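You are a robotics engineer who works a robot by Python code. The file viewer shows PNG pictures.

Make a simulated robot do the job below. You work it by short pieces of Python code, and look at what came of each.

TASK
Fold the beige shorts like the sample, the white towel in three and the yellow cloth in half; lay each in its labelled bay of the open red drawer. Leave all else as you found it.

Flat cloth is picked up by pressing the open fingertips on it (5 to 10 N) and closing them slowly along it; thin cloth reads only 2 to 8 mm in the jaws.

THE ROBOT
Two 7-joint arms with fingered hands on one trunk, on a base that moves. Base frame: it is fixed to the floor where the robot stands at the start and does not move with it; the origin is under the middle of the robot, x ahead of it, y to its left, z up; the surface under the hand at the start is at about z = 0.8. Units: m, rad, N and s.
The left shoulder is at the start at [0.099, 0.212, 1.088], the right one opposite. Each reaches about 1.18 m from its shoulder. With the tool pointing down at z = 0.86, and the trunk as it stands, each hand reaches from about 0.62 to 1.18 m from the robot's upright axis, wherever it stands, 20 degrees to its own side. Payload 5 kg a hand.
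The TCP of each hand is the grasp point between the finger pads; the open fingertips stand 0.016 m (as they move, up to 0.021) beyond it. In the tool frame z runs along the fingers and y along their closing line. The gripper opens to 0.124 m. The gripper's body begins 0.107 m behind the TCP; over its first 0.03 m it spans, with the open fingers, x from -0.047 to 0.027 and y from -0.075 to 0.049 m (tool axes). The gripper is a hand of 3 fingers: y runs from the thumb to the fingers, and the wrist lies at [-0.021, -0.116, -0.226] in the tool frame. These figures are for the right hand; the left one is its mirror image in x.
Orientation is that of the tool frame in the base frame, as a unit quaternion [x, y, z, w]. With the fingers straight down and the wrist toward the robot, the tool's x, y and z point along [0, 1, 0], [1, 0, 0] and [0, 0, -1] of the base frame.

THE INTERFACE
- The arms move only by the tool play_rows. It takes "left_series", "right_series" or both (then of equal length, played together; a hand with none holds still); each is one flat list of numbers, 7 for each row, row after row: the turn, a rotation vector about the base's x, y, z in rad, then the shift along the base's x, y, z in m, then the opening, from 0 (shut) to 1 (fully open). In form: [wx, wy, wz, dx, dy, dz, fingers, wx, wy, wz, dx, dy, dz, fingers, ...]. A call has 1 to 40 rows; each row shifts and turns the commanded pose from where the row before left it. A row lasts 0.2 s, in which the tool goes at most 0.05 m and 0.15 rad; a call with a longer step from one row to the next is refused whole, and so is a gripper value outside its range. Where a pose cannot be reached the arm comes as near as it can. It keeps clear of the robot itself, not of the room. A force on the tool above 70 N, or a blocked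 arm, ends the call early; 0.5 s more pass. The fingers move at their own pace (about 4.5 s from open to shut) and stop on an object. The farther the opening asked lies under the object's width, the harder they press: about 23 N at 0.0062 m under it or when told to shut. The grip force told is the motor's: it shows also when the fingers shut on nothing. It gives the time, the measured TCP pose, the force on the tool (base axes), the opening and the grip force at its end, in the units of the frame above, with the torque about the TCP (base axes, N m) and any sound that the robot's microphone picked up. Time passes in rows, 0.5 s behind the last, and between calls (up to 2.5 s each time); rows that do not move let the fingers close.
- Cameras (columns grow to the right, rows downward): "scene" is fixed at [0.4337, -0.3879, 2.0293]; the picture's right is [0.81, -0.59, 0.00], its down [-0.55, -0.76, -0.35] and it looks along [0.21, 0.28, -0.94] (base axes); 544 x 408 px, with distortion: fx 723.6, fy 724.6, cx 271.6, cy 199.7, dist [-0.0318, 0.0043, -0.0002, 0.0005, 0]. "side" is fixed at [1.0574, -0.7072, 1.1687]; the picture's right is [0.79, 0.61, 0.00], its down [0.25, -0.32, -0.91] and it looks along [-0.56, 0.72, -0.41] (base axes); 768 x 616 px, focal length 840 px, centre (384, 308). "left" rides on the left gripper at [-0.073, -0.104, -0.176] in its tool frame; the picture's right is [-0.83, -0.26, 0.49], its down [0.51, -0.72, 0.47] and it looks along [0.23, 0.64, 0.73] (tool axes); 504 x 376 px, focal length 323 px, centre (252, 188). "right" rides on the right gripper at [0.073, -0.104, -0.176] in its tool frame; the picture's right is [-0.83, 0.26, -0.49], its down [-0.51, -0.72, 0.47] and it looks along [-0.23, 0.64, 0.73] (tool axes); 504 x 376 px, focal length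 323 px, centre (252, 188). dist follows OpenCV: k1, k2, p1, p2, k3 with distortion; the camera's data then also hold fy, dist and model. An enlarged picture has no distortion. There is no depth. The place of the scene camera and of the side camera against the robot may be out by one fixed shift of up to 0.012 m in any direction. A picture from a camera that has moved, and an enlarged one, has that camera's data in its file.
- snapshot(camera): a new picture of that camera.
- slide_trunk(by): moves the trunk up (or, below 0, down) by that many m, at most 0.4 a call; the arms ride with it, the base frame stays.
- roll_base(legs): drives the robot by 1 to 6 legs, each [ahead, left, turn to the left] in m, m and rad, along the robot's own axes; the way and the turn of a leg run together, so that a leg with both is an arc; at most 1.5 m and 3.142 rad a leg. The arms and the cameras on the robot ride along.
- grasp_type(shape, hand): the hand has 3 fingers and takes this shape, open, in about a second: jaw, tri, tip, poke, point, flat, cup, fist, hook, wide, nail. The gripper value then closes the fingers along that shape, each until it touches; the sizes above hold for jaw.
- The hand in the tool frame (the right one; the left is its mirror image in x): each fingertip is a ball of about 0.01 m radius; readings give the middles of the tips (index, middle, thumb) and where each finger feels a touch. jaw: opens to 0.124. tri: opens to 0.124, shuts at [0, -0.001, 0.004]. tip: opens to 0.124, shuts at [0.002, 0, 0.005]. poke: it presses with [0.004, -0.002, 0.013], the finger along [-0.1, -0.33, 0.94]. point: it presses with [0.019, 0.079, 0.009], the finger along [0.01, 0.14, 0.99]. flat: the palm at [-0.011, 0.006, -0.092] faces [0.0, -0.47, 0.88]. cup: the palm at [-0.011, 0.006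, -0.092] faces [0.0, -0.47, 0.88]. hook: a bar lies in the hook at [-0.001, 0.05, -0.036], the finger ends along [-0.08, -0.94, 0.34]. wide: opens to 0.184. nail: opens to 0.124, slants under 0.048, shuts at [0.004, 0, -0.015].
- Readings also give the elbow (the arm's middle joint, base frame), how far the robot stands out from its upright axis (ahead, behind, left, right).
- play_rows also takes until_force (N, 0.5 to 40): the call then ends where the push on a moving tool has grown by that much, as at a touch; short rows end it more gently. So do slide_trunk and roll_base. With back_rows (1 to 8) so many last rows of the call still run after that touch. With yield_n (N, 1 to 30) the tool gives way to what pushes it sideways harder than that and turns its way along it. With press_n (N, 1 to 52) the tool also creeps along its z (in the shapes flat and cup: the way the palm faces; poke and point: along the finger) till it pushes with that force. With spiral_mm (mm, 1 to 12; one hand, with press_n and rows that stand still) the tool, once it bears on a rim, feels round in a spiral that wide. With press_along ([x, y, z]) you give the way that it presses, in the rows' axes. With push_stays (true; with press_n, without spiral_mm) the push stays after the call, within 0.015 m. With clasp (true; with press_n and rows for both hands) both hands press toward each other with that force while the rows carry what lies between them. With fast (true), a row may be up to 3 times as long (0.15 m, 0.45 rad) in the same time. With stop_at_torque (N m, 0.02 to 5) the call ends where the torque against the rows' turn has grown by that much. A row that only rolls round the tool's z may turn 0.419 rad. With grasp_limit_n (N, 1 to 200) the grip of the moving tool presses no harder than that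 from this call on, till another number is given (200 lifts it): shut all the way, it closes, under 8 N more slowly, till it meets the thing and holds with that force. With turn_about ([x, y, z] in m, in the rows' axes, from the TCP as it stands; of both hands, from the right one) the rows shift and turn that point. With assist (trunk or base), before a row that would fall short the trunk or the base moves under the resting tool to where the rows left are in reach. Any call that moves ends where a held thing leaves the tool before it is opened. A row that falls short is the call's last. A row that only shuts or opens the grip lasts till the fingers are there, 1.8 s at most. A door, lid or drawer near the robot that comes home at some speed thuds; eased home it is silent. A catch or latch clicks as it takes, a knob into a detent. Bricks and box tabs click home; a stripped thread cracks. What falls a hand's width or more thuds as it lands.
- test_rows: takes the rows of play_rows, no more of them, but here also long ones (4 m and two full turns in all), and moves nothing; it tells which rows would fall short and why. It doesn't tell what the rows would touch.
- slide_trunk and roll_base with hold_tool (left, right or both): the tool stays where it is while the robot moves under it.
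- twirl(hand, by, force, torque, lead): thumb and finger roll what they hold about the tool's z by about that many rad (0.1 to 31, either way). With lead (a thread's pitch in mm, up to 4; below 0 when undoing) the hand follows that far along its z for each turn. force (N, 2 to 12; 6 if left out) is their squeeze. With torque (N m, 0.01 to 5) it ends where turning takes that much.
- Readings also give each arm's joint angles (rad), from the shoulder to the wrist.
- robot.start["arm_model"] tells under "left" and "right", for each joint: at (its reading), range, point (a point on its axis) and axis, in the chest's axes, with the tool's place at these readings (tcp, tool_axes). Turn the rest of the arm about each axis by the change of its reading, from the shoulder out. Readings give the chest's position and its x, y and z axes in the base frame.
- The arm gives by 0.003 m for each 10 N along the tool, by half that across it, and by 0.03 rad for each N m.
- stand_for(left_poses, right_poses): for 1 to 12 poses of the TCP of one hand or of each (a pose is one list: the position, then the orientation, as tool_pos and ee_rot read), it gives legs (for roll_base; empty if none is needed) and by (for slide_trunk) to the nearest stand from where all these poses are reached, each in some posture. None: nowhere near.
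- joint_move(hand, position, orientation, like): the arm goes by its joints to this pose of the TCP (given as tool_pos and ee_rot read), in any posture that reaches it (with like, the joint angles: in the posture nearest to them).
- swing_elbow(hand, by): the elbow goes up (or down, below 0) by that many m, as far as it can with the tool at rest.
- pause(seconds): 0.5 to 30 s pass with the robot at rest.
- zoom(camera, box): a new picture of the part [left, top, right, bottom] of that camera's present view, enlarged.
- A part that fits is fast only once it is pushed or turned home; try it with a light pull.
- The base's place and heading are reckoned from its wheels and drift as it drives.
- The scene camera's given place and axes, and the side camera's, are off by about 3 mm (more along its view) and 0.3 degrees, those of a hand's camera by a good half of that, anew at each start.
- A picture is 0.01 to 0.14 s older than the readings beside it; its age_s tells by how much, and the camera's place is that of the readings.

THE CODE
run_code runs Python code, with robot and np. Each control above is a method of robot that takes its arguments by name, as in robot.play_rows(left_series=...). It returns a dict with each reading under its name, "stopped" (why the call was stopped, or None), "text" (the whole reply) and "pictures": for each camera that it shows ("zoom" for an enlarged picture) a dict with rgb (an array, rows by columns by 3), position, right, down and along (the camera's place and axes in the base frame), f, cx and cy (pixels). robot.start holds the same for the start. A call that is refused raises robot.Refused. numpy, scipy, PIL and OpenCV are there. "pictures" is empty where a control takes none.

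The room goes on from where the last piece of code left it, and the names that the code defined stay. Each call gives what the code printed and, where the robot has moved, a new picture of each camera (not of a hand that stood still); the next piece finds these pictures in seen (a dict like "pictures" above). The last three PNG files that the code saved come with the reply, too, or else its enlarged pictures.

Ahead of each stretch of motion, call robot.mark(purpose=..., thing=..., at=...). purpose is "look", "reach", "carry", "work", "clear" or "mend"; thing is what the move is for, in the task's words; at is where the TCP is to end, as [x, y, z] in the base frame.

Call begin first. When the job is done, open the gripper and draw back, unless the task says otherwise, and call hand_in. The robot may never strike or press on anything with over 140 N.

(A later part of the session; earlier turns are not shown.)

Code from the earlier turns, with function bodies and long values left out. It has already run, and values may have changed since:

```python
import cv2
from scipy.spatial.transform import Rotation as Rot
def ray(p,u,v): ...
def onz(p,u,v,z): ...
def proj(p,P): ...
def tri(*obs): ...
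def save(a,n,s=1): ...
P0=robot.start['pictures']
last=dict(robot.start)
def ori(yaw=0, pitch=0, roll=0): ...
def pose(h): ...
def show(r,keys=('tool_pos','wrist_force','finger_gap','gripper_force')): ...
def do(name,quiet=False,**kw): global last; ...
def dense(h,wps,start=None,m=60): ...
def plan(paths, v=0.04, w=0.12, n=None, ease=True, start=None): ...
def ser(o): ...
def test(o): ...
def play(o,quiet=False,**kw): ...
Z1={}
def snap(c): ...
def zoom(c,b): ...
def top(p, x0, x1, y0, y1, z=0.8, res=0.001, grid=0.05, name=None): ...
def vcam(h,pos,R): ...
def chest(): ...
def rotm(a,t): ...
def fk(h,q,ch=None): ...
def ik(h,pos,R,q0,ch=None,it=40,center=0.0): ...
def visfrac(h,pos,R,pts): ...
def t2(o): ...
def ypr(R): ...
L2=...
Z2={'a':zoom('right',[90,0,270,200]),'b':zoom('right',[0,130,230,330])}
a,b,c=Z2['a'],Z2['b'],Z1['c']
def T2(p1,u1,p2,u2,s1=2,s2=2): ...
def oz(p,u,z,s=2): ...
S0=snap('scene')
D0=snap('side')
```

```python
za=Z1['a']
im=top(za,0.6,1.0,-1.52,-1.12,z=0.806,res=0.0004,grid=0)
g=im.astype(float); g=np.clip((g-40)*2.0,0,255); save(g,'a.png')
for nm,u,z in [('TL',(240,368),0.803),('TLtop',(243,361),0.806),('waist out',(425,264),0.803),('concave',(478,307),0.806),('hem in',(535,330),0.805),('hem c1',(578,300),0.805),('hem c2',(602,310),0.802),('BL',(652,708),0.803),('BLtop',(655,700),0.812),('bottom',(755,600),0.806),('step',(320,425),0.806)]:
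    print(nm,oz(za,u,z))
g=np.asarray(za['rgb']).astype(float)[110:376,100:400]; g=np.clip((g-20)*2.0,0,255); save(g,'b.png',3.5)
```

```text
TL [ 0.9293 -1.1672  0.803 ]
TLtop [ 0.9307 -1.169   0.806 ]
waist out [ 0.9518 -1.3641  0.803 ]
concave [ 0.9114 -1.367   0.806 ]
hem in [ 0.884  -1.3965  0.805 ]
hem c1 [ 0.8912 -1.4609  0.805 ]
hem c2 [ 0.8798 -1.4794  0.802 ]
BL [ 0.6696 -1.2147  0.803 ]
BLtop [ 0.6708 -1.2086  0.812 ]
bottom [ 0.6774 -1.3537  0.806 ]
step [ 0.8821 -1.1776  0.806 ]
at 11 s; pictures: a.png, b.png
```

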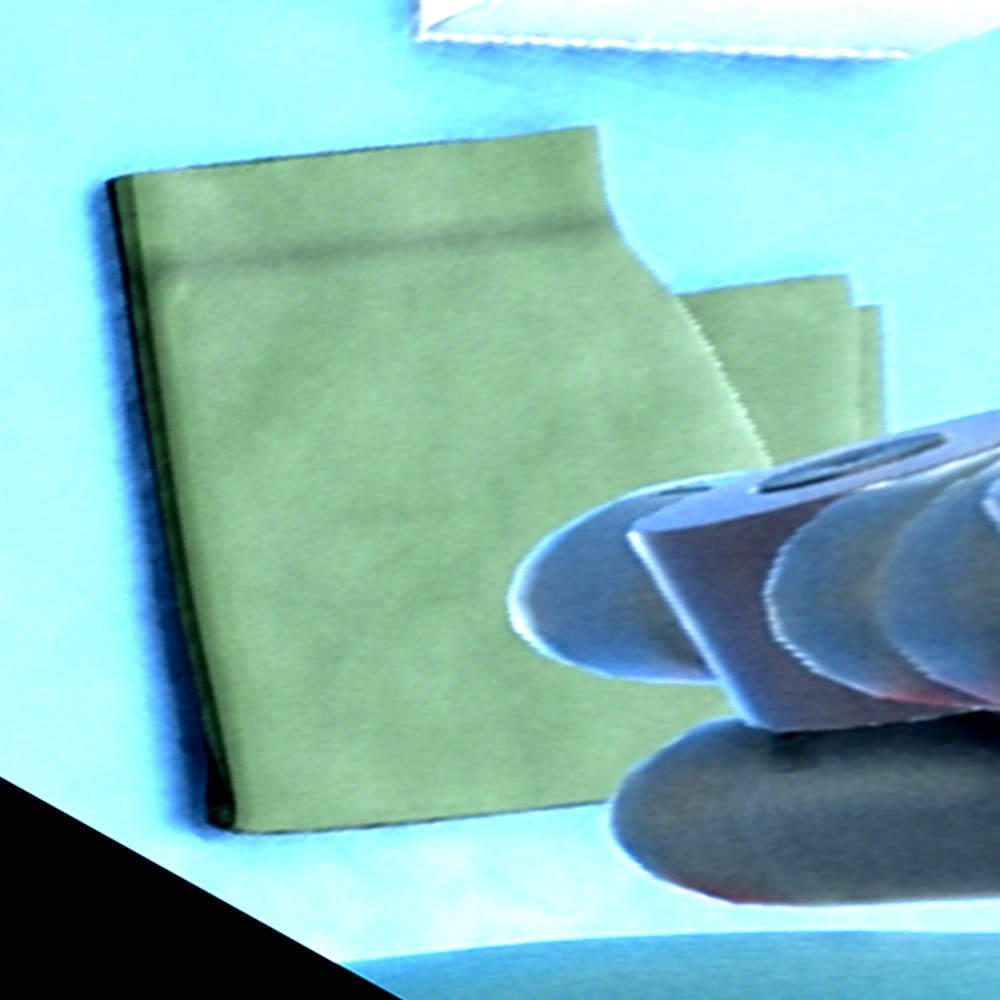

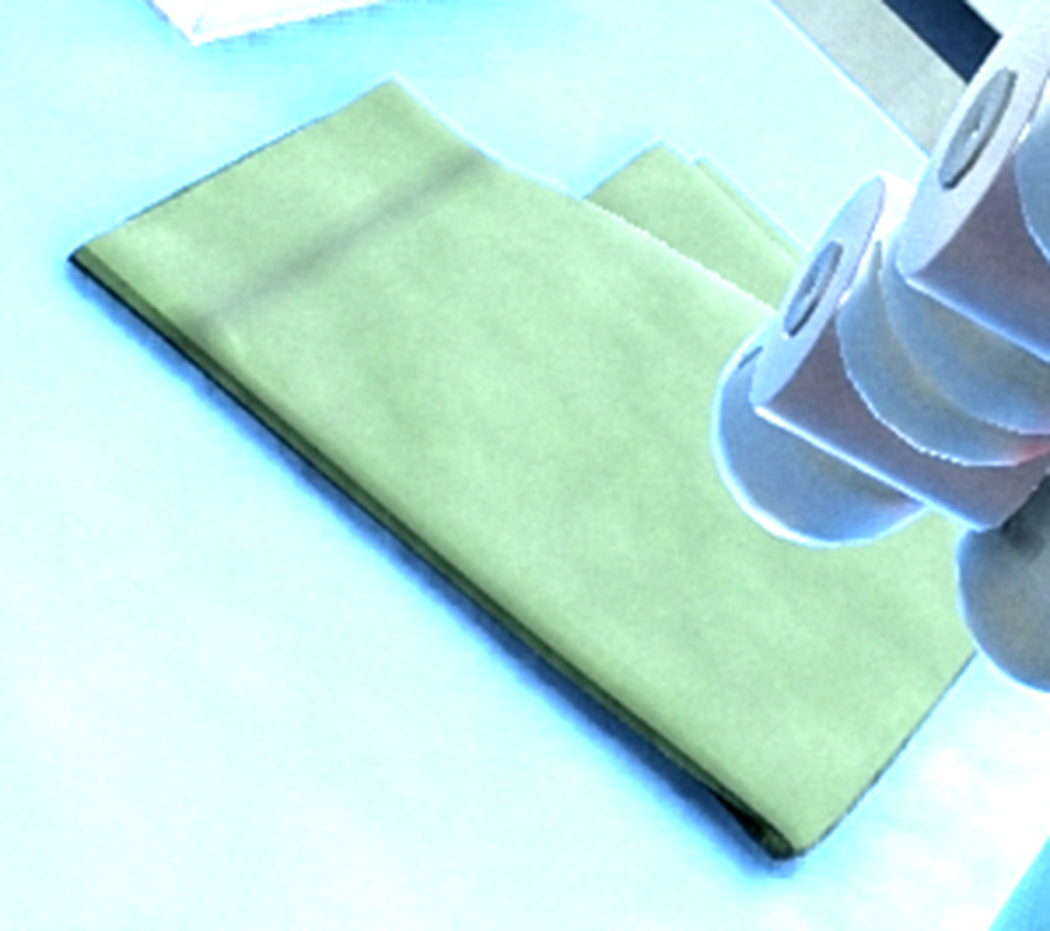

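```python
CH0=chest(); B0=np.array(last['robot x, y, heading'])
def chest_at(x,y,hd,ch=None,b=None):
    cp,cR=ch if ch is not None else chest(); b=np.array(last['robot x, y, heading']) if b is None else b
    Rz=Rot.from_euler('z',np.radians(hd)-b[2]).as_matrix()
    return Rz@(cp-[b[0],b[1],0])+[x,y,0], Rz@cR
QN={'left':np.array(robot.start['left_joint angles']),'right':np.array(robot.start['right_joint angles'])}
def chain(h,poses,ch,q=None,verbose=False):
    q=QN[h] if q is None else q; worst=9
    for p_,R in poses:
        q,e,m,pt=ik(h,p_,R,q,ch,center=0.15,it=30)
        s=m if e<0.002 else -e*10
        if verbose: print('  ',h,np.round(p_,2),q.round(2),round(e,4),round(m,2),'elbow',pt[3].round(2),'wrist',pt[5].round(2))
        worst=min(worst,s)
    return worst
F1={'left':[([1.0,-0.19,0.82],ori(-12)),([0.84,-0.16,0.97],ori(-12,25)),([0.66,-0.135,0.83],ori(-12,45))],
    'right':[([1.06,-0.61,0.82],ori(-9)),([0.77,-0.57,1.05],ori(-9,25)),([0.48,-0.52,0.83],ori(-9,45))]}
F2={'left':[([0.665,-0.135,0.82],ori(-99)),([0.63,-0.37,1.0],ori(-99)),([0.595,-0.62,0.83],ori(-99))],
    'right':[([0.81,-0.16,0.82],ori(81)),([0.78,-0.39,1.0],ori(81,20)),([0.74,-0.64,0.83],ori(81,30))]}
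out=[]
for x in (-0.05,0.0,0.05):
  for y in (0,-0.1,-0.2,-0.3):
    for hd in (-25,-12,0,12):
        ch=chest_at(x,y,hd); out.append(((x,y,hd),[round(chain(h,F[h],ch),2) for F in (F1,F2) for h in ('left','right')]))
out.sort(key=lambda r:-min(r[1]))
for r_ in out[:10]: print(r_)
out.sort(key=lambda r:-min(r[1][:2]))
print()
for r_ in out[:6]: print(r_)
```

```text
((-0.05, -0.1, -12), [0.14, np.float64(-0.55), 0.3, np.float64(-0.31)])
((0.05, 0, -12), [0.08, np.float64(-0.38), 0.1, np.float64(-0.55)])
((0.05, 0, -25), [np.float64(-0.1), np.float64(-0.67), 0.38, np.float64(-0.08)])
((0.0, 0, -12), [0.16, np.float64(-0.68), 0.08, np.float64(-0.53)])
((0.0, 0, -25), [0.05, np.float64(-0.87), 0.39, np.float64(-0.49)])
((-0.05, 0, -12), [0.25, np.float64(-0.92), 0.03, np.float64(-0.54)])
((0.0, -0.1, 0), [0.15, np.float64(-0.49), 0.05, np.float64(-1.1)])
((-0.05, 0, -25), [0.13, np.float64(-1.23), 0.38, np.float64(-0.8)])
((-0.05, -0.1, 0), [0.25, np.float64(-0.38), 0.01, np.float64(-1.26)])
((0.0, -0.1, -12), [0.04, np.float64(-0.68), 0.32, np.float64(-1.36)])

((0.05, 0, 0), [0.19, np.float64(-0.11), np.float64(-1.34), np.float64(-2.51)])
((0.05, 0, -12), [0.08, np.float64(-0.38), 0.1, np.float64(-0.55)])
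((-0.05, -0.1, 0), [0.25, np.float64(-0.38), 0.01, np.float64(-1.26)])
((-0.05, -0.1, 12), [np.float64(-0.07), np.float64(-0.46), np.float64(-2.01), np.float64(-2.26)])
((0.0, -0.1, 0), [0.15, np.float64(-0.49), 0.05, np.float64(-1.1)])
((0.0, 0, 12), [np.float64(-0.06), np.float64(-0.49), np.float64(-2.79), np.float64(-2.9)])
at 11 s; pictures: none, as the robot has not moved
```

```python
def PP(l): return [list(map(float,np.r_[p_,R.as_quat()])) for p_,R in l]
for F in (F1,F2):
    for h in ('left','right'): chain(h,F[h],chest_at(0.03,-0.1,-5),verbose=True)
    r=robot.stand_for(left_poses=PP(F['left']),right_poses=PP(F['right'])); print(r['text'])
r=robot.stand_for(left_poses=PP(F1['left']+F2['left']),right_poses=PP(F1['right']+F2['right'])); print(r['text'])
```

```text
left [ 1.   -0.19  0.82] [ 1.85  0.29 -1.05  1.26  0.7  -1.33  0.68] 0.0 0.67 elbow [0.6  0.17 0.94] wrist [ 0.89 -0.15  1.05]
   left [ 0.84 -0.16  0.97] [ 1.82  0.57 -1.03  2.05  0.43 -1.5   1.04] 0.0 0.47 elbow [0.56 0.3  0.95] wrist [ 0.65 -0.1   1.13]
   left [ 0.66 -0.14  0.83] [ 1.4   0.73 -1.31  2.47 -0.45 -1.5   1.31] 0.0 0.05 elbow [0.44 0.37 0.82] wrist [ 0.43 -0.06  0.91]
   right [ 1.06 -0.61  0.82] [ 1.93  0.55 -0.94  0.75 -2.19  1.08 -2.97] 0.0002 0.04 elbow [ 0.5  -0.58  1.  ] wrist [ 0.94 -0.61  1.05]
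   right [ 0.77 -0.57  1.05] [ 1.76  1.3  -0.79  2.08 -2.28  1.17 -2.31] 0.0 0.44 elbow [ 0.22 -0.78  1.04] wrist [ 0.57 -0.56  1.21]
   right [ 0.48 -0.52  0.83] [ 2.91  2.57 -2.57  2.51 -2.86  0.31 -2.59] 0.0555 0.0 elbow [-0.19 -0.57  0.81] wrist [ 0.25 -0.56  0.87]
legs: [[0.225, -0.075, 0.0]]
by: 0.1
   left [ 0.66 -0.14  0.82] [ 1.67  0.69 -1.    1.96  1.59 -1.35 -0.52] 0.0 0.55 elbow [0.51 0.35 0.91] wrist [ 0.7  -0.02  1.05]
   left [ 0.63 -0.37  1.  ] [ 2.02  0.21 -1.06  1.74  1.57 -1.43 -0.17] 0.0 0.58 elbow [0.62 0.13 1.02] wrist [ 0.67 -0.26  1.23]
   left [ 0.6  -0.62  0.83] [ 1.93 -0.23 -1.32  1.27  1.36 -1.15 -0.23] 0.0 0.17 elbow [ 0.58 -0.08  0.97] wrist [ 0.63 -0.51  1.06]
   right [ 0.81 -0.16  0.82] [ 2.97  0.21 -2.57  1.8  -2.5  -0.23 -1.9 ] 0.1597 0.0 elbow [ 0.46 -0.43  1.39] wrist [ 0.73 -0.2   1.12]
   right [ 0.78 -0.39  1.  ] [ 2.97  0.83 -2.57  1.6  -2.86 -0.93 -1.77] 0.0776 0.0 elbow [ 0.34 -0.68  1.3 ] wrist [ 0.75 -0.57  1.17]
   right [ 0.74 -0.64  0.83] [ 2.47  0.94 -2.57  0.96 -2.86 -1.55 -2.08] 0.0287 0.0 elbow [ 0.37 -0.72  1.14] wrist [ 0.74 -0.87  0.94]
legs: [[0.15, -0.15, 0.0]]
by: 0.0
legs: [[0.225, -0.075, 0.0]]
by: 0.1
at 11 s; pictures: scene, side
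```

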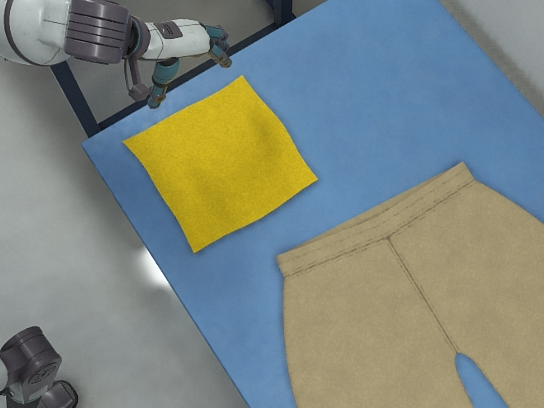

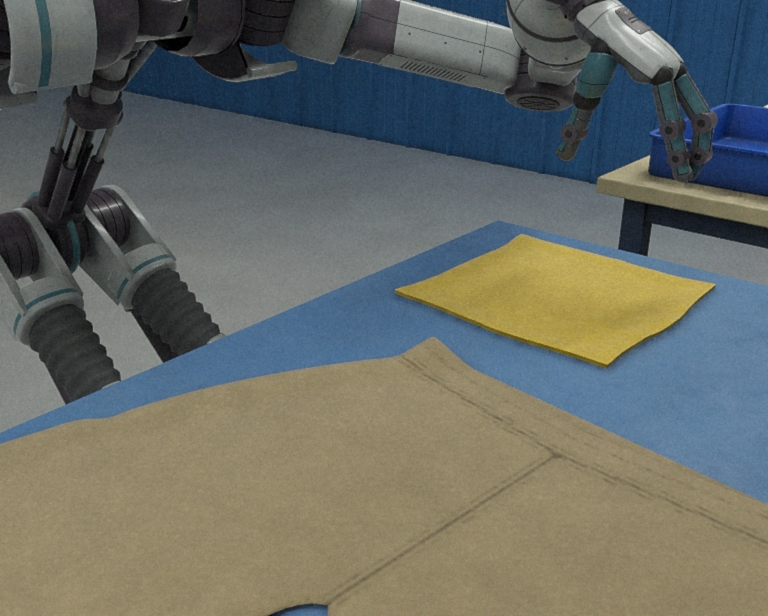

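```python
QN['right']=np.array([1.503,1.059,-0.527,2.313,-2.108+np.pi,-1.726,-2.251+np.pi])
ch=chest()
F1['right']=[([1.06,-0.61,0.82],ori(-20)),([0.77,-0.57,1.05],ori(-12,20)),([0.48,-0.52,0.83],ori(-5,30))]
for st in [(0,0,0),(0.04,0,0)]:
    for h in ('left','right'): chain(h,F1[h],chest_at(*st),verbose=True)
corner=np.array([[1.087,-0.631,0.8],[1.11,-0.66,0.8],[1.0,-0.66,0.8],[1.08,-0.5,0.8],[0.9,-0.63,0.8]])
for p_,a_ in [([0.88,-0.66,1.0],(-22,0)),([0.85,-0.66,1.05],(-25,0)),([0.9,-0.62,1.0],(-35,0))]:
    print(p_,visfrac('right',p_,ori(*a_),corner),proj(vcam('right',p_,ori(*a_)),corner).round().tolist())
p_=[0.86,-0.65,1.02];R=ori(-25,0)
q,e,m,pt=ik('right',p_,R,QN['right'],center=0.15); print(q,e,m)
q0=np.array(last['right_joint angles'])
for t in np.linspace(0,1,9):
    a_=fk('right',q0+(q-q0)*t); print(a_[0],a_[3][3],a_[3][5])
```

```text
left [ 1.   -0.19  0.82] [ 1.96 -0.07 -1.11  0.84  0.7  -1.2   0.63] 0.0 0.33 elbow [0.56 0.15 0.99] wrist [ 0.89 -0.15  1.05]
   left [ 0.84 -0.16  0.97] [ 1.92  0.27 -1.16  1.79  0.37 -1.46  1.07] 0.0 0.55 elbow [0.55 0.31 0.97] wrist [ 0.65 -0.1   1.13]
   left [ 0.66 -0.14  0.83] [ 1.59  0.41 -1.47  2.24 -0.39 -1.56  1.35] 0.0 0.27 elbow [0.47 0.37 0.83] wrist [ 0.43 -0.06  0.91]
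   right [ 1.06 -0.61  0.82] [ 2.04  0.5  -0.66  0.25  0.71 -0.97  0.02] 0.0039 0.22 elbow [ 0.53 -0.42  1.05] wrist [ 0.94 -0.59  1.05]
   right [ 0.77 -0.57  1.05] [ 1.39  1.35 -0.33  1.86  0.99 -1.19  0.59] 0.0 0.65 elbow [ 0.21 -0.68  1.03] wrist [ 0.58 -0.55  1.22]
   right [ 0.48 -0.52  0.83] [ 1.91  2.15 -1.77  2.47 -0.17 -0.41  1.65] 0.0 0.04 elbow [-0.12 -0.63  1.15] wrist [ 0.27 -0.52  0.97]
   left [ 1.   -0.19  0.82] [ 1.91  0.   -1.13  1.04  0.67 -1.29  0.72] 0.0 0.4 elbow [0.6  0.18 0.97] wrist [ 0.89 -0.15  1.05]
   left [ 0.84 -0.16  0.97] [ 1.91  0.28 -1.17  1.89  0.37 -1.53  1.12] 0.0 0.47 elbow [0.59 0.31 0.97] wrist [ 0.65 -0.1   1.13]
   left [ 0.66 -0.14  0.83] [ 1.59  0.4  -1.53  2.31 -0.43 -1.66  1.36] 0.0 0.2 elbow [0.51 0.36 0.83] wrist [ 0.43 -0.06  0.91]
   right [ 1.06 -0.61  0.82] [ 1.85  0.66 -0.63  0.69  0.72 -1.13  0.19] 0.0 0.66 elbow [ 0.52 -0.49  0.98] wrist [ 0.94 -0.59  1.05]
   right [ 0.77 -0.57  1.05] [ 1.2   1.53 -0.25  1.95  1.07 -1.07  0.69] 0.0 0.56 elbow [ 0.19 -0.69  1.08] wrist [ 0.58 -0.55  1.22]
   right [ 0.48 -0.52  0.83] [ 1.99  2.27 -1.86  2.51 -0.13 -0.34  1.55] 0.0 0.01 elbow [-0.14 -0.6   1.14] wrist [ 0.27 -0.52  0.97]
[0.88, -0.66, 1.0] 1.0 [[154.0, 156.0], [175.0, 149.0], [171.0, 216.0], [44.0, 135.0], [139.0, 294.0]]
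[0.85, -0.66, 1.05] 1.0 [[139.0, 157.0], [158.0, 149.0], [156.0, 211.0], [37.0, 142.0], [130.0, 280.0]]
[0.9, -0.62, 1.0] 1.0 [[151.0, 169.0], [169.0, 156.0], [183.0, 228.0], [35.0, 171.0], [173.0, 312.0]]
[ 1.8259  0.992  -0.5455  1.2776  0.8266 -1.5646  0.389 ] 1.1346018300947962e-05 0.44252379268049435
[ 0.3504 -0.6199  1.139 ] [ 0.0241 -0.5203  1.4479] [ 0.4502 -0.4869  1.3315]
[ 0.4841 -0.5665  1.0884] [ 0.0092 -0.5827  1.379 ] [ 0.4493 -0.5505  1.3399]
[ 0.6188 -0.5229  1.1592] [ 0.0137 -0.6322  1.3029] [ 0.455  -0.6091  1.3337]
[ 0.7059 -0.5612  1.2902] [ 0.0383 -0.6672  1.226 ] [ 0.472  -0.6579  1.3157]
[ 0.7429 -0.682   1.3755] [ 0.0818 -0.6866  1.1544] [ 0.5032 -0.6921  1.2909]
[ 0.7647 -0.8139  1.35  ] [ 0.1415 -0.6895  1.0938] [ 0.5493 -0.7079  1.2656]
[ 0.8002 -0.8688  1.2322] [ 0.2128 -0.676   1.0486] [ 0.6085 -0.7023  1.2461]
[ 0.8427 -0.8049  1.098 ] [ 0.2904 -0.6465  1.022 ] [ 0.6762 -0.6733  1.2381]
[ 0.86 -0.65  1.02] [ 0.368  -0.602   1.0154] [ 0.746  -0.6205  1.2455]
at 11 s; pictures: none, as the robot has not moved
```

```python
robot.mark(purpose='reach',thing='beige shorts, far hem corner',at=p_)
try:
    r=do('joint_move',hand='right',position=p_,orientation=R.as_quat().tolist(),like=q.tolist())
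    print(r['right_joint angles'],r['right_elbow'])
    L3=snap('right'); top(L3,0.6,1.25,-0.9,-0.3,z=0.802,res=0.0007,name='a.png')
except robot.Refused as e: print('refused',e)
```

```text
t 17.2 stopped: None
  left tool_pos=[0.6884, 0.2057, 0.9342] wrist_force=[0.5, -0.3, 0.3] finger_gap=0.1237 gripper_force=0.0
  right tool_pos=[0.8601, -0.6493, 1.0203] wrist_force=[0.0, 0.1, -0.1] finger_gap=0.1239 gripper_force=0.1
[1.824, 0.984, -0.534, 1.276, 0.817, -1.573, 0.387] [0.37, -0.6001, 1.0141]
at 17 s; pictures: scene, right, side, a.png
```

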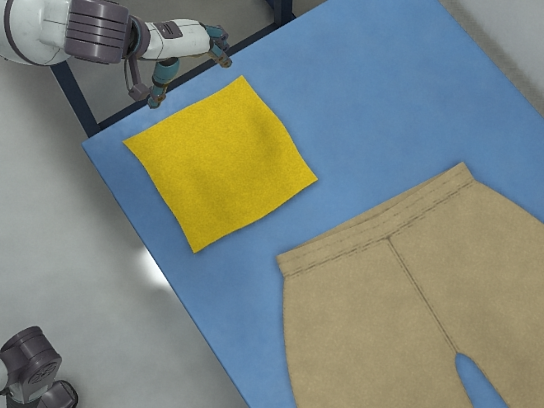

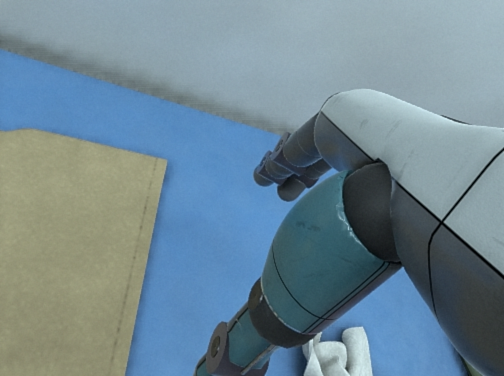

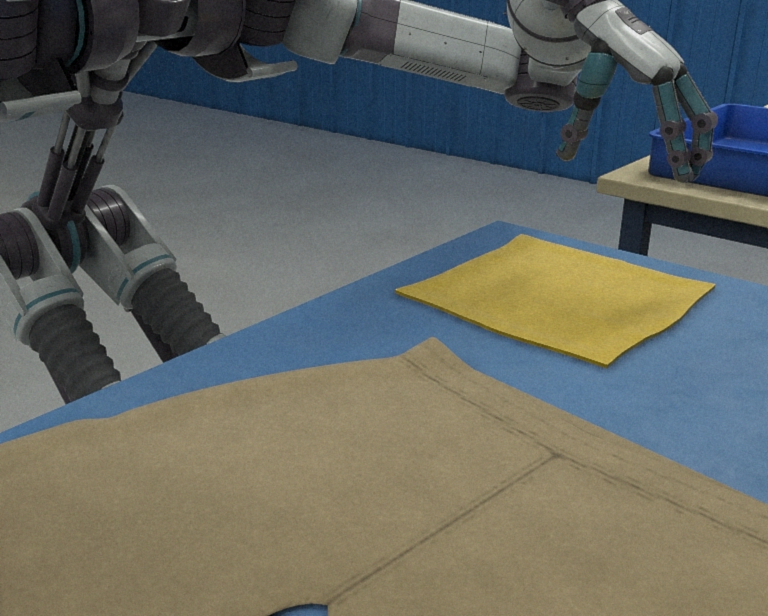

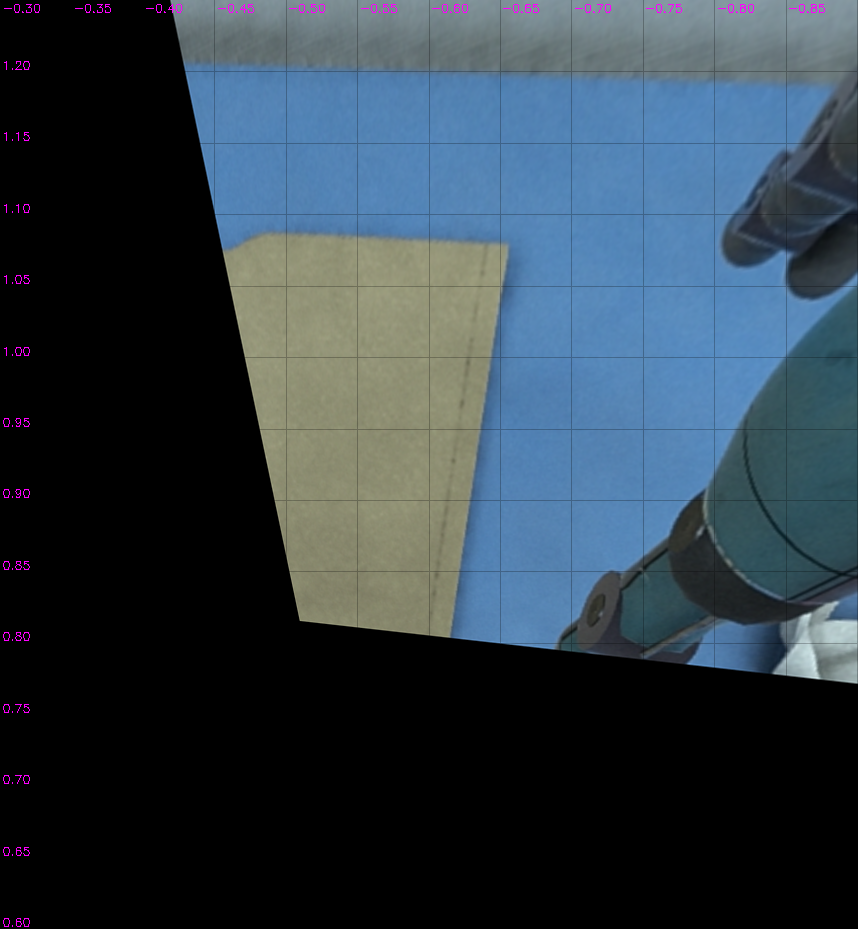

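```python
save(zoom('right',[110,135,200,205])['rgb'],'a.png',2)
save(zoom('side',[370,310,500,410])['rgb'],'b.png')
save(zoom('side',[240,540,370,616])['rgb'],'c.png')
```

```text
at 17 s; pictures: a.png, b.png, c.png
```

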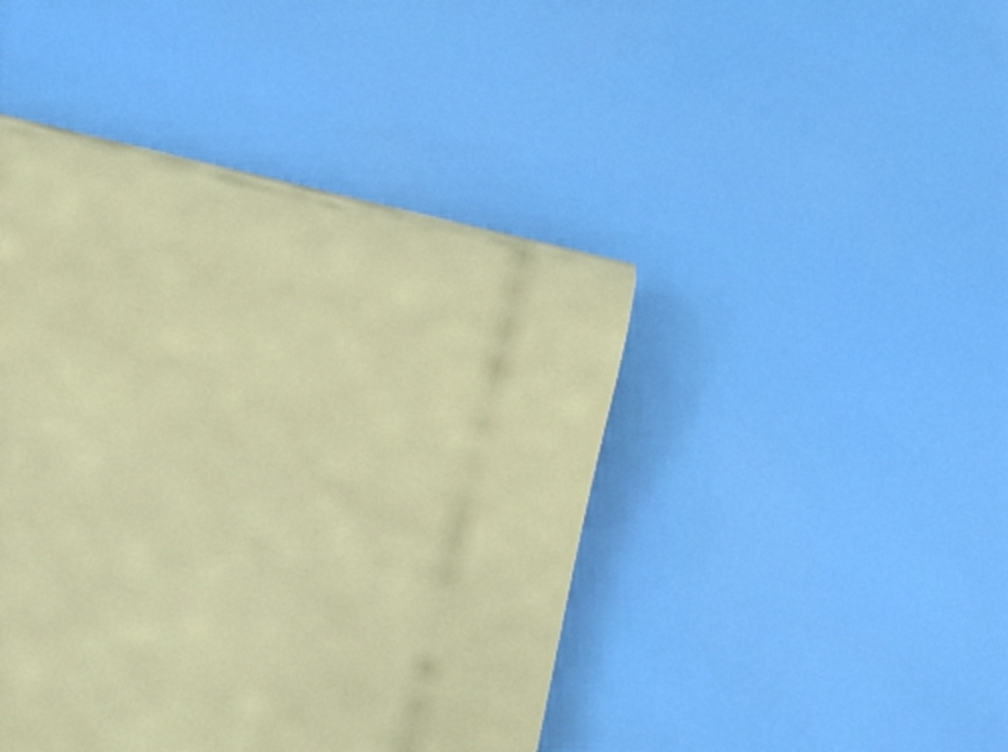

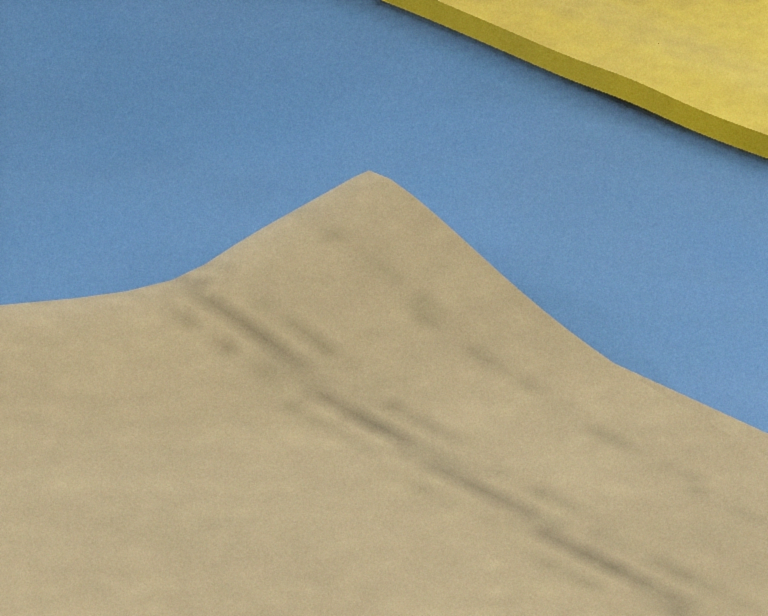

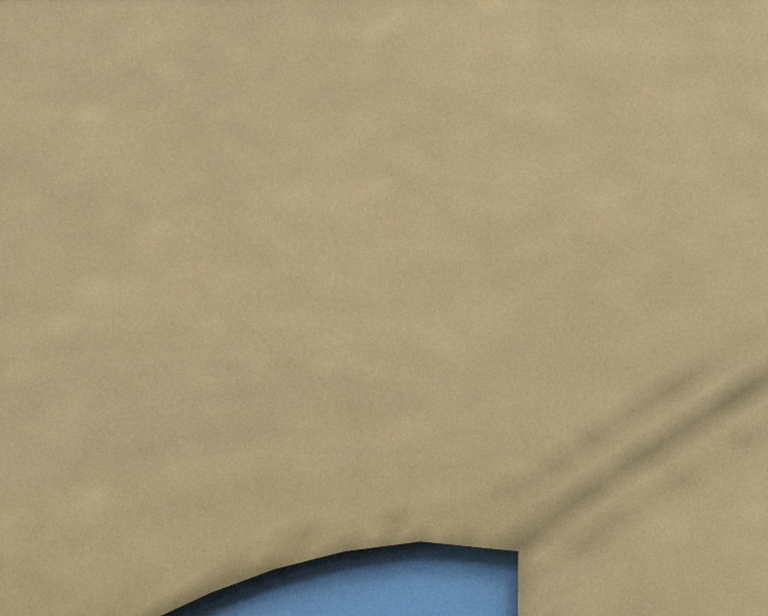

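```python
O=np.array([0.835,-0.134]); av=np.array([-0.152,-0.988]); nv=np.array([0.988,-0.152])
def sh(a,n,z): return np.r_[O+a*av+n*nv,z]
GL=sh(0.028,0.162,0.834); GR=sh(0.447,0.284,0.834); print(GL,GR)
g0=0.038/0.124
app={'left':[(GL+[-0.03,0.04,0.05],ori(-10),g0),(GL,ori(-10),g0)],'right':[(GR+[-0.02,0,0.05],ori(-15),g0),(GR,ori(-15),g0)]}
o=plan(app,v=0.035); print(len(o['left']),t2(o))
def arc(a,n0,n1,hmax,yaw0,yaw1,p1,k=8):
    w=[]
    for t in np.linspace(0,1,k+1)[1:]:
        th=np.pi*t; n=(n0+n1)/2+(n0-n1)/2*np.cos(th)
        w.append((sh(a,n,0.822+0.008*t+hmax*np.sin(th)),ori(yaw0+(yaw1-yaw0)*t,p1*t)))
    return w
full={'left':app['left']+[(sh(0.028,0.145,0.82),ori(-10))]+arc(0.028,0.145,-0.145,0.115,-10,-10,35),'right':app['right']+[(sh(0.447,0.267,0.82),ori(-15))]+arc(0.447,0.267,-0.267,0.21,-15,-8,35)}
o2=plan(full,v=0.2,w=0.5); print(len(o2['left']),t2(o2))
```

```text
[ 0.9908 -0.1863  0.834 ] [ 1.0476 -0.6188  0.834 ]
17 every row is in reach
8 every row is in reach
at 17 s; pictures: scene, side
```

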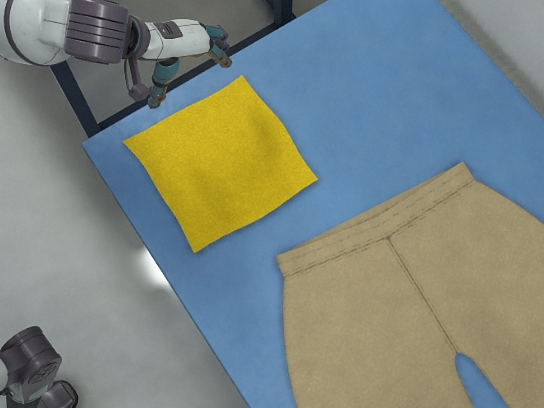

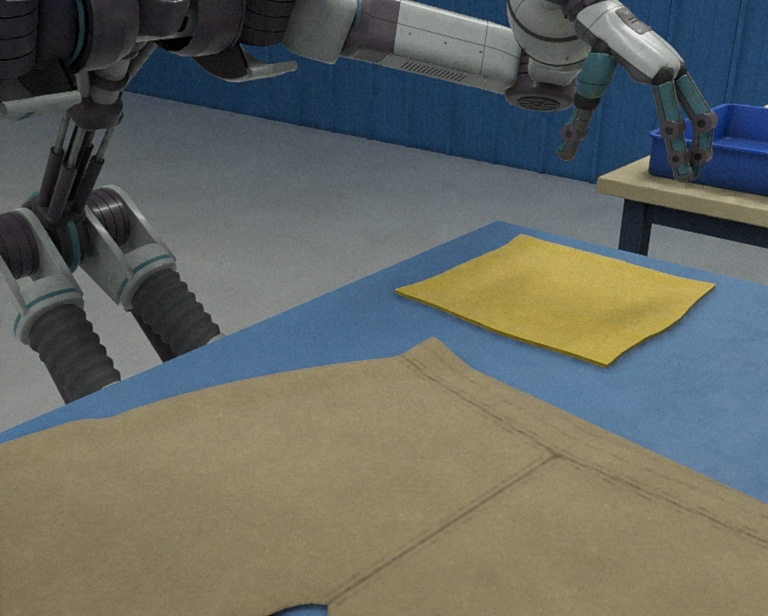

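```python
robot.mark(purpose='reach',thing='beige shorts, far waistband and hem corners',at=GR.tolist())
r=play(o)
def info(r=None):
    for h in ('left','right'):
        p_,R=pose(h); print(h,'q',last[h+'_joint angles'],'elbow',last[h+'_elbow'],'ypr',ypr(R).round(1),'tips',(p_+R.apply(last[h+'_fingertips'])).round(4).tolist())
    print('base',last['robot x, y, heading'],'chest',last['chest position'])
info()
save(zoom('left',[190,110,400,290])['rgb'],'a.png',1.5); save(zoom('right',[104,110,314,290])['rgb'],'b.png',1.5)
```

```text
t 21.3 stopped: None
  left tool_pos=[0.9902, -0.1866, 0.8335] wrist_force=[0.1, -0.4, 0.0] finger_gap=0.0574 gripper_force=0.0
  right tool_pos=[1.0475, -0.6192, 0.8331] wrist_force=[-0.1, -0.1, -0.1] finger_gap=0.0606 gripper_force=0.0
left q [1.969, -0.04, -1.134, 0.901, 0.702, -1.253, 0.698] elbow [0.566, 0.1599, 0.9927] ypr [-10.   -0.1   0.1] tips [[1.0472, -0.2043, 0.8282], [1.0219, -0.1755, 0.8285], [0.9612, -0.1814, 0.8307]]
right q [2.056, 0.517, -0.597, 0.25, 0.747, -0.998, -0.134] elbow [0.524, -0.4311, 1.056] ypr [-14.5   0.1   0.1] tips [[1.1125, -0.6281, 0.8287], [1.0712, -0.6407, 0.828], [1.0197, -0.6118, 0.83]]
base [-0.0005, 0.0006, -0.003] chest [0.0827, -0.0004, 1.0991]
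at 22 s; pictures: scene, right, left, side, a.png, b.png
```

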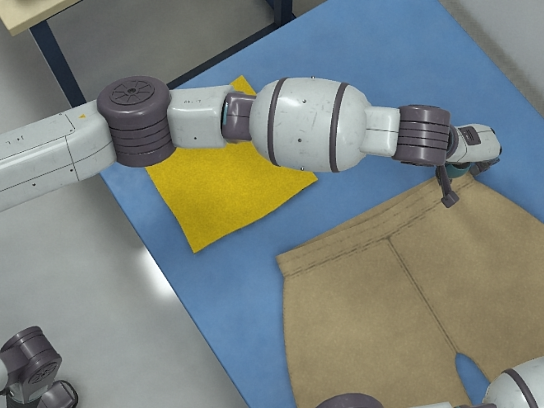

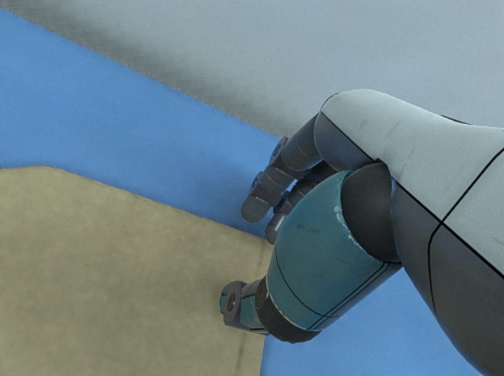

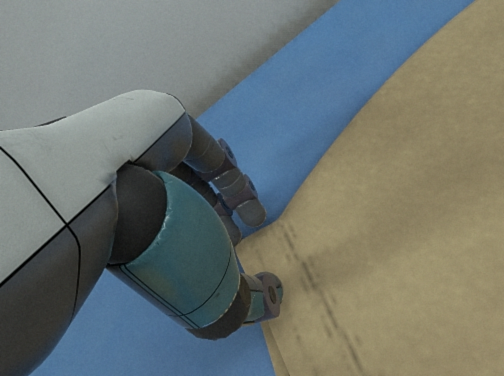

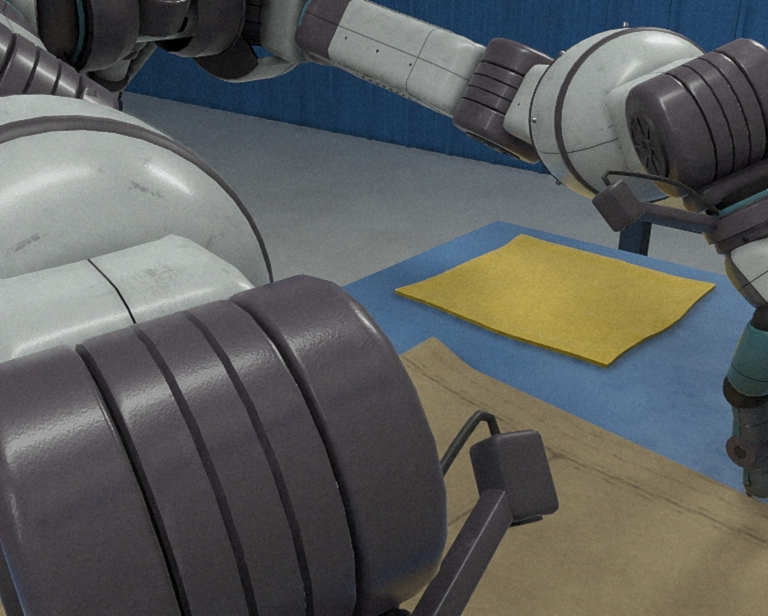

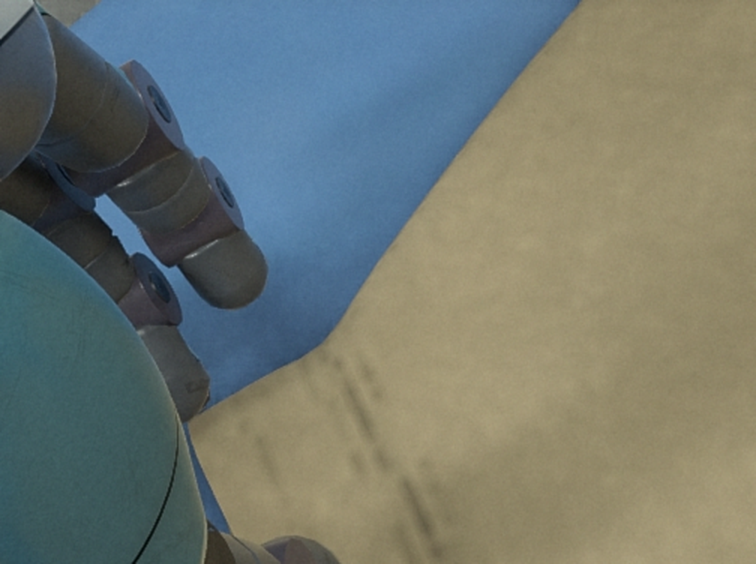

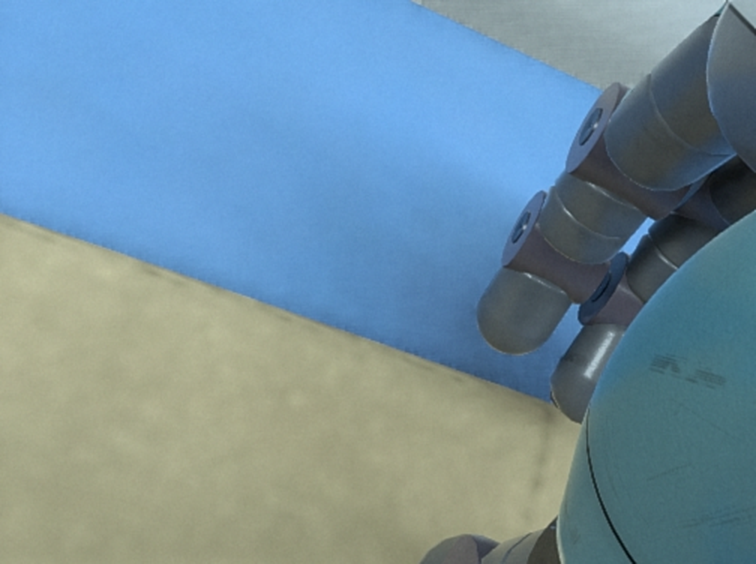

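```python
def refresh():
    r=robot.snapshot(camera='scene'); last.update({k:v for k,v in r.items() if k not in('pictures',)}); return r
r=refresh(); print(r['text'][:600]); info()
def tipview(h,z=0.802,half=0.07,name='a.png',extra=None,c=None):
    p=snap(h); p_,R=pose(h); c=p_ if c is None else c
    x0,x1,y0,y1=c[0]-half,c[0]+half,c[1]-half,c[1]+half; res=half*2/700
    im=top(p,x0,x1,y0,y1,z=z,res=res,grid=0.02)
    for t in list(p_+R.apply(last[h+'_fingertips']))+(extra or []):
        cv2.circle(im,(int((y1-t[1])/res),int((x1-t[0])/res)),6,(255,0,0),2)
    if name: save(im,name)
    return im
save(np.hstack([tipview('left',name=None)[:700,:700],tipview('right',name=None)[:700,:700]]),'a.png')
```

```text
taken
left q [1.969, -0.04, -1.134, 0.901, 0.702, -1.253, 0.698] elbow [0.566, 0.1599, 0.9927] ypr [-10.   -0.1   0.1] tips [[1.0472, -0.2043, 0.8282], [1.0219, -0.1755, 0.8285], [0.9612, -0.1814, 0.8307]]
right q [2.056, 0.517, -0.597, 0.25, 0.747, -0.998, -0.134] elbow [0.524, -0.4311, 1.056] ypr [-14.5   0.1   0.1] tips [[1.1125, -0.6281, 0.8287], [1.0712, -0.6407, 0.828], [1.0197, -0.6118, 0.83]]
base [-0.0005, 0.0006, -0.003] chest [0.0827, -0.0004, 1.0991]
at 22 s; pictures: a.png
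```

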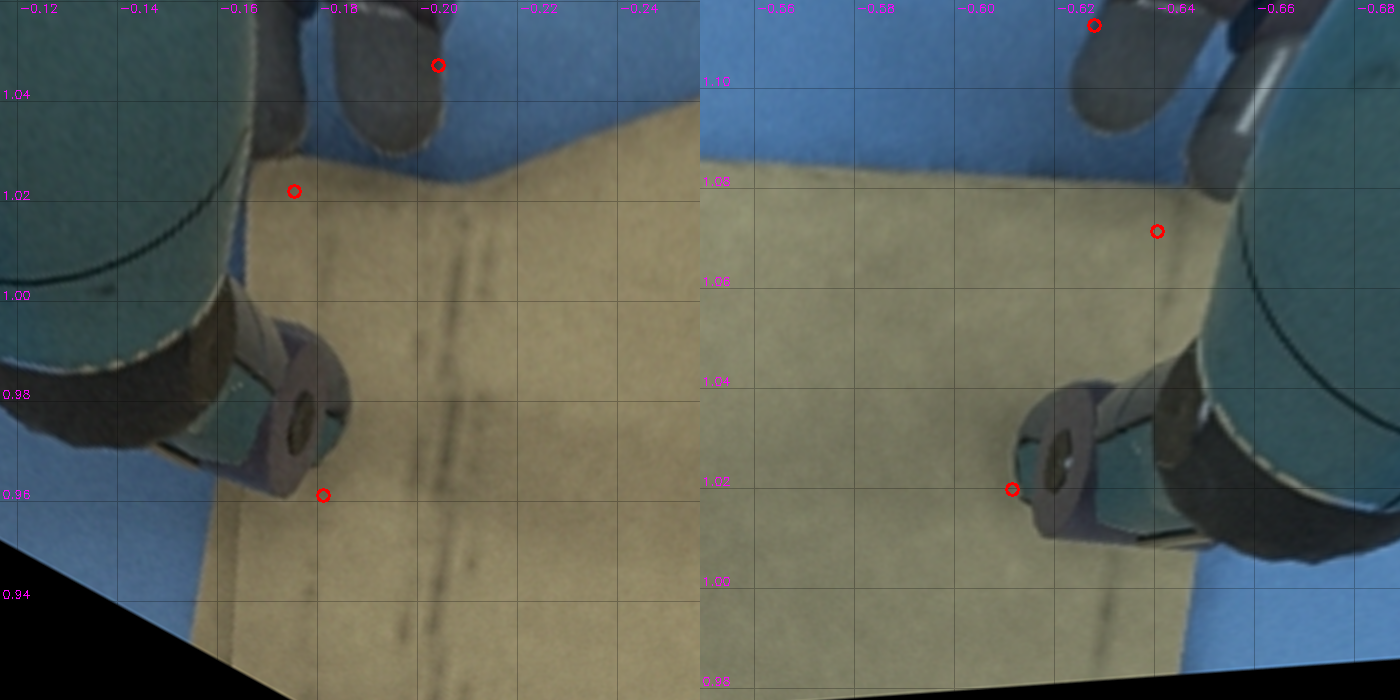

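```python
def rows(n,d=(0,0,0),g=None,w=(0,0,0)):
    a=np.zeros((n,7)); a[:,:3]=np.array(w)/n; a[:,3:6]=np.array(d)/n; a[:,6]=g; return a
N3=np.r_[nv,0]
robot.mark(purpose='reach',thing='beige shorts, far corners',at=[1.05,-0.619,0.817])
o={h:np.vstack([rows(3,N3*0.002+[0,0,-0.012],g0),rows(5,g=g0)]) for h in ('left','right')}
r=play(o,press_n=7); info(); print(r['text'])
```

```text
t 23.4 stopped: None
  left tool_pos=[0.9913, -0.1863, 0.8161] wrist_force=[0.1, -0.5, 5.3] finger_gap=0.0397 gripper_force=0.1
  right tool_pos=[1.0475, -0.6182, 0.8173] wrist_force=[0.1, -0.1, 2.5] finger_gap=0.0395 gripper_force=0.1
left q [1.95, -0.045, -1.136, 0.885, 0.688, -1.23, 0.695] elbow [0.5641, 0.1571, 0.9841] ypr [-10.   -0.1   0.1] tips [[1.0176, -0.1991, 0.8112], [1.0219, -0.1762, 0.8118], [0.9623, -0.1811, 0.8133]]
right q [2.075, 0.49, -0.588, 0.161, 0.749, -0.946, -0.173] elbow [0.5311, -0.4191, 1.0628] ypr [-14.7   0.2   0.1] tips [[1.0775, -0.6178, 0.8119], [1.0711, -0.6398, 0.8123], [1.0184, -0.6104, 0.8148]]
base [-0.0005, 0.0006, -0.003] chest [0.0817, 0.0003, 1.0996]
clock: 23.4
left_tool_pos: [0.9913, -0.1863, 0.8161]
left_ee_rot: [0.766, 0.643, 0.0, -0.001]
left_wrist_force: [0.1, -0.5, 5.3]
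left_torque: [0.09, 0.1, 0.03]
left_finger_gap: 0.0397
left_gripper_force: 0.1
left_shape: jaw
left_fingertips: [[-0.0081, 0.0281, 0.0048], [0.0152, 0.0284, 0.0043], [0.0001, -0.0295, 0.0028]]
left_joint angles: [1.95, -0.045, -1.136, 0.885, 0.688, -1.23, 0.695]
left_elbow: [0.5641, 0.1571, 0.9841]
right_tool_pos: [1.0475, -0.6182, 0.8173]
right_ee_rot: [0.792, 0.611, 0.002, 0.001]
right_wrist_force: [0.1, -0.1, 2.5]
right_torque: [0.01, 0.07, 0.01]
right_finger_gap: 0.0395
right_gripper_force: 0.1
right_shape: jaw
right_fingertips: [[0.008, 0.0289, 0.0055], [-0.0149, 0.0283, 0.0051], [0.0002, -0.0301, 0.0024]]
right_joint angles: [2.075, 0.49, -0.588, 0.161, 0.749, -0.946, -0.173]
right_elbow: [0.5311, -0.4191, 1.0628]
right hand out of reach, approached as far as the arm can: row 3 (row 3: the arm is stretched; short by 0.003 m and 0.0 rad)
left joints allow a turn about the tool's z of: [1.047, -0.873]
right joints allow a turn about the tool's z of: [0.0, 0.0]
trunk travel left (down, up): [-0.276, 0.287]
robot x, y, heading: [-0.0005, 0.0006, -0.003]
stands out: [1.12, 0.3, 0.28, 0.67]
chest position: [0.0817, 0.0003, 1.0996]
chest axes: [[0.8085, -0.0001, -0.5885], [0.0, 1.0, -0.0002], [0.5885, 0.0002, 0.8085]]
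at 23 s; pictures: scene, right, left, side
```

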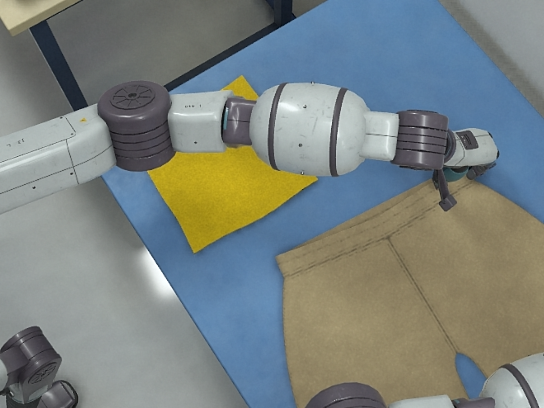

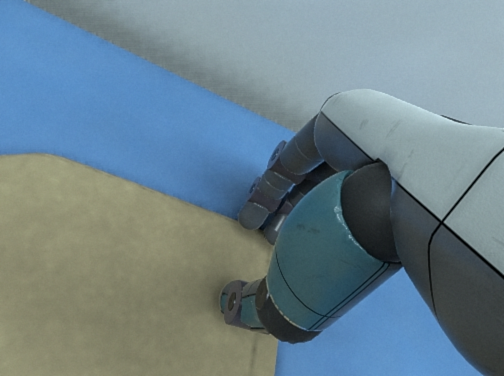

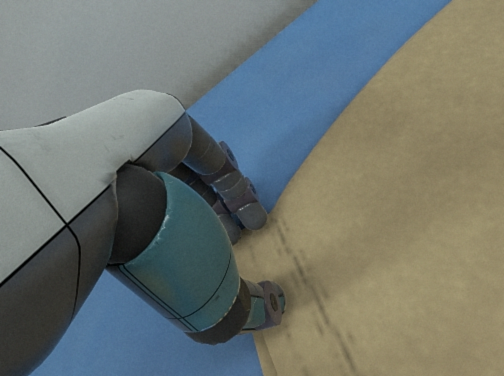

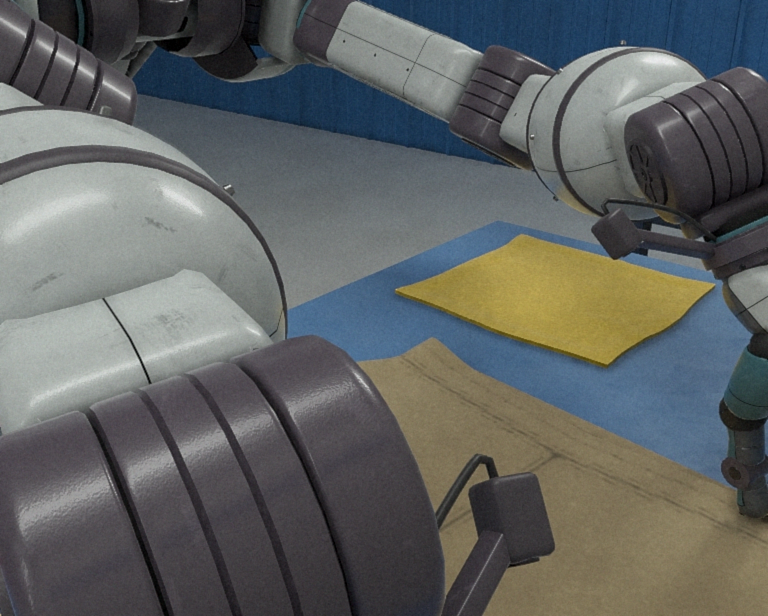

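```python
def pinch_rows(gstart,shift,n=10,pre=4,post=4):
    return np.vstack([rows(pre,g=gstart),rows(n,shift,np.linspace(gstart,0,n+1)[1:]),rows(post,g=0.0)])
robot.mark(purpose='work',thing='pinch the far corners of the beige shorts',at=[1.032,-0.615,0.816])
o={h:pinch_rows(g0,-N3*0.016) for h in ('left','right')}
r=play(o,press_n=8); info(); print([l for l in r['text'].split('\n') if 'touch' in l or 'torque' in l or 'reach' in l])
save(zoom('left',[190,160,380,340])['rgb'],'a.png',1.5); save(zoom('right',[124,160,314,340])['rgb'],'b.png',1.5)
```

```text
t 25.4 stopped: None
  left tool_pos=[0.9868, -0.185, 0.8136] wrist_force=[0.1, -2.9, 7.7] finger_gap=0.0213 gripper_force=6.2
  right tool_pos=[1.0459, -0.6171, 0.8168] wrist_force=[0.6, 1.0, 6.4] finger_gap=0.0198 gripper_force=5.8
left q [1.939, -0.035, -1.14, 0.913, 0.679, -1.234, 0.71] elbow [0.5631, 0.1632, 0.979] ypr [-10.    0.2  -0.1] tips [[1.0002, -0.1958, 0.8112], [1.0061, -0.1732, 0.8108], [0.9771, -0.1857, 0.8132]]
right q [2.129, 0.456, -0.593, 0.028, 0.773, -0.892, -0.237] elbow [0.5381, -0.404, 1.0858] ypr [-14.7   0.4   0.3] tips [[1.0609, -0.6133, 0.8142], [1.0592, -0.6361, 0.8137], [1.0425, -0.6142, 0.8176]]
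base [-0.0004, 0.0007, -0.003] chest [0.0814, 0.0016, 1.1001]
['left_torque: [0.04, 0.08, 0.03]', 'right_torque: [-0.02, 0.02, -0.04]', 'right hand out of reach, approached as far as the arm can: row 7 (row 7: joint 4 at its end (1 is at the shoulder); short by 0.001 m and 0.0 rad)']
at 26 s; pictures: scene, right, left, side, a.png, b.png
```

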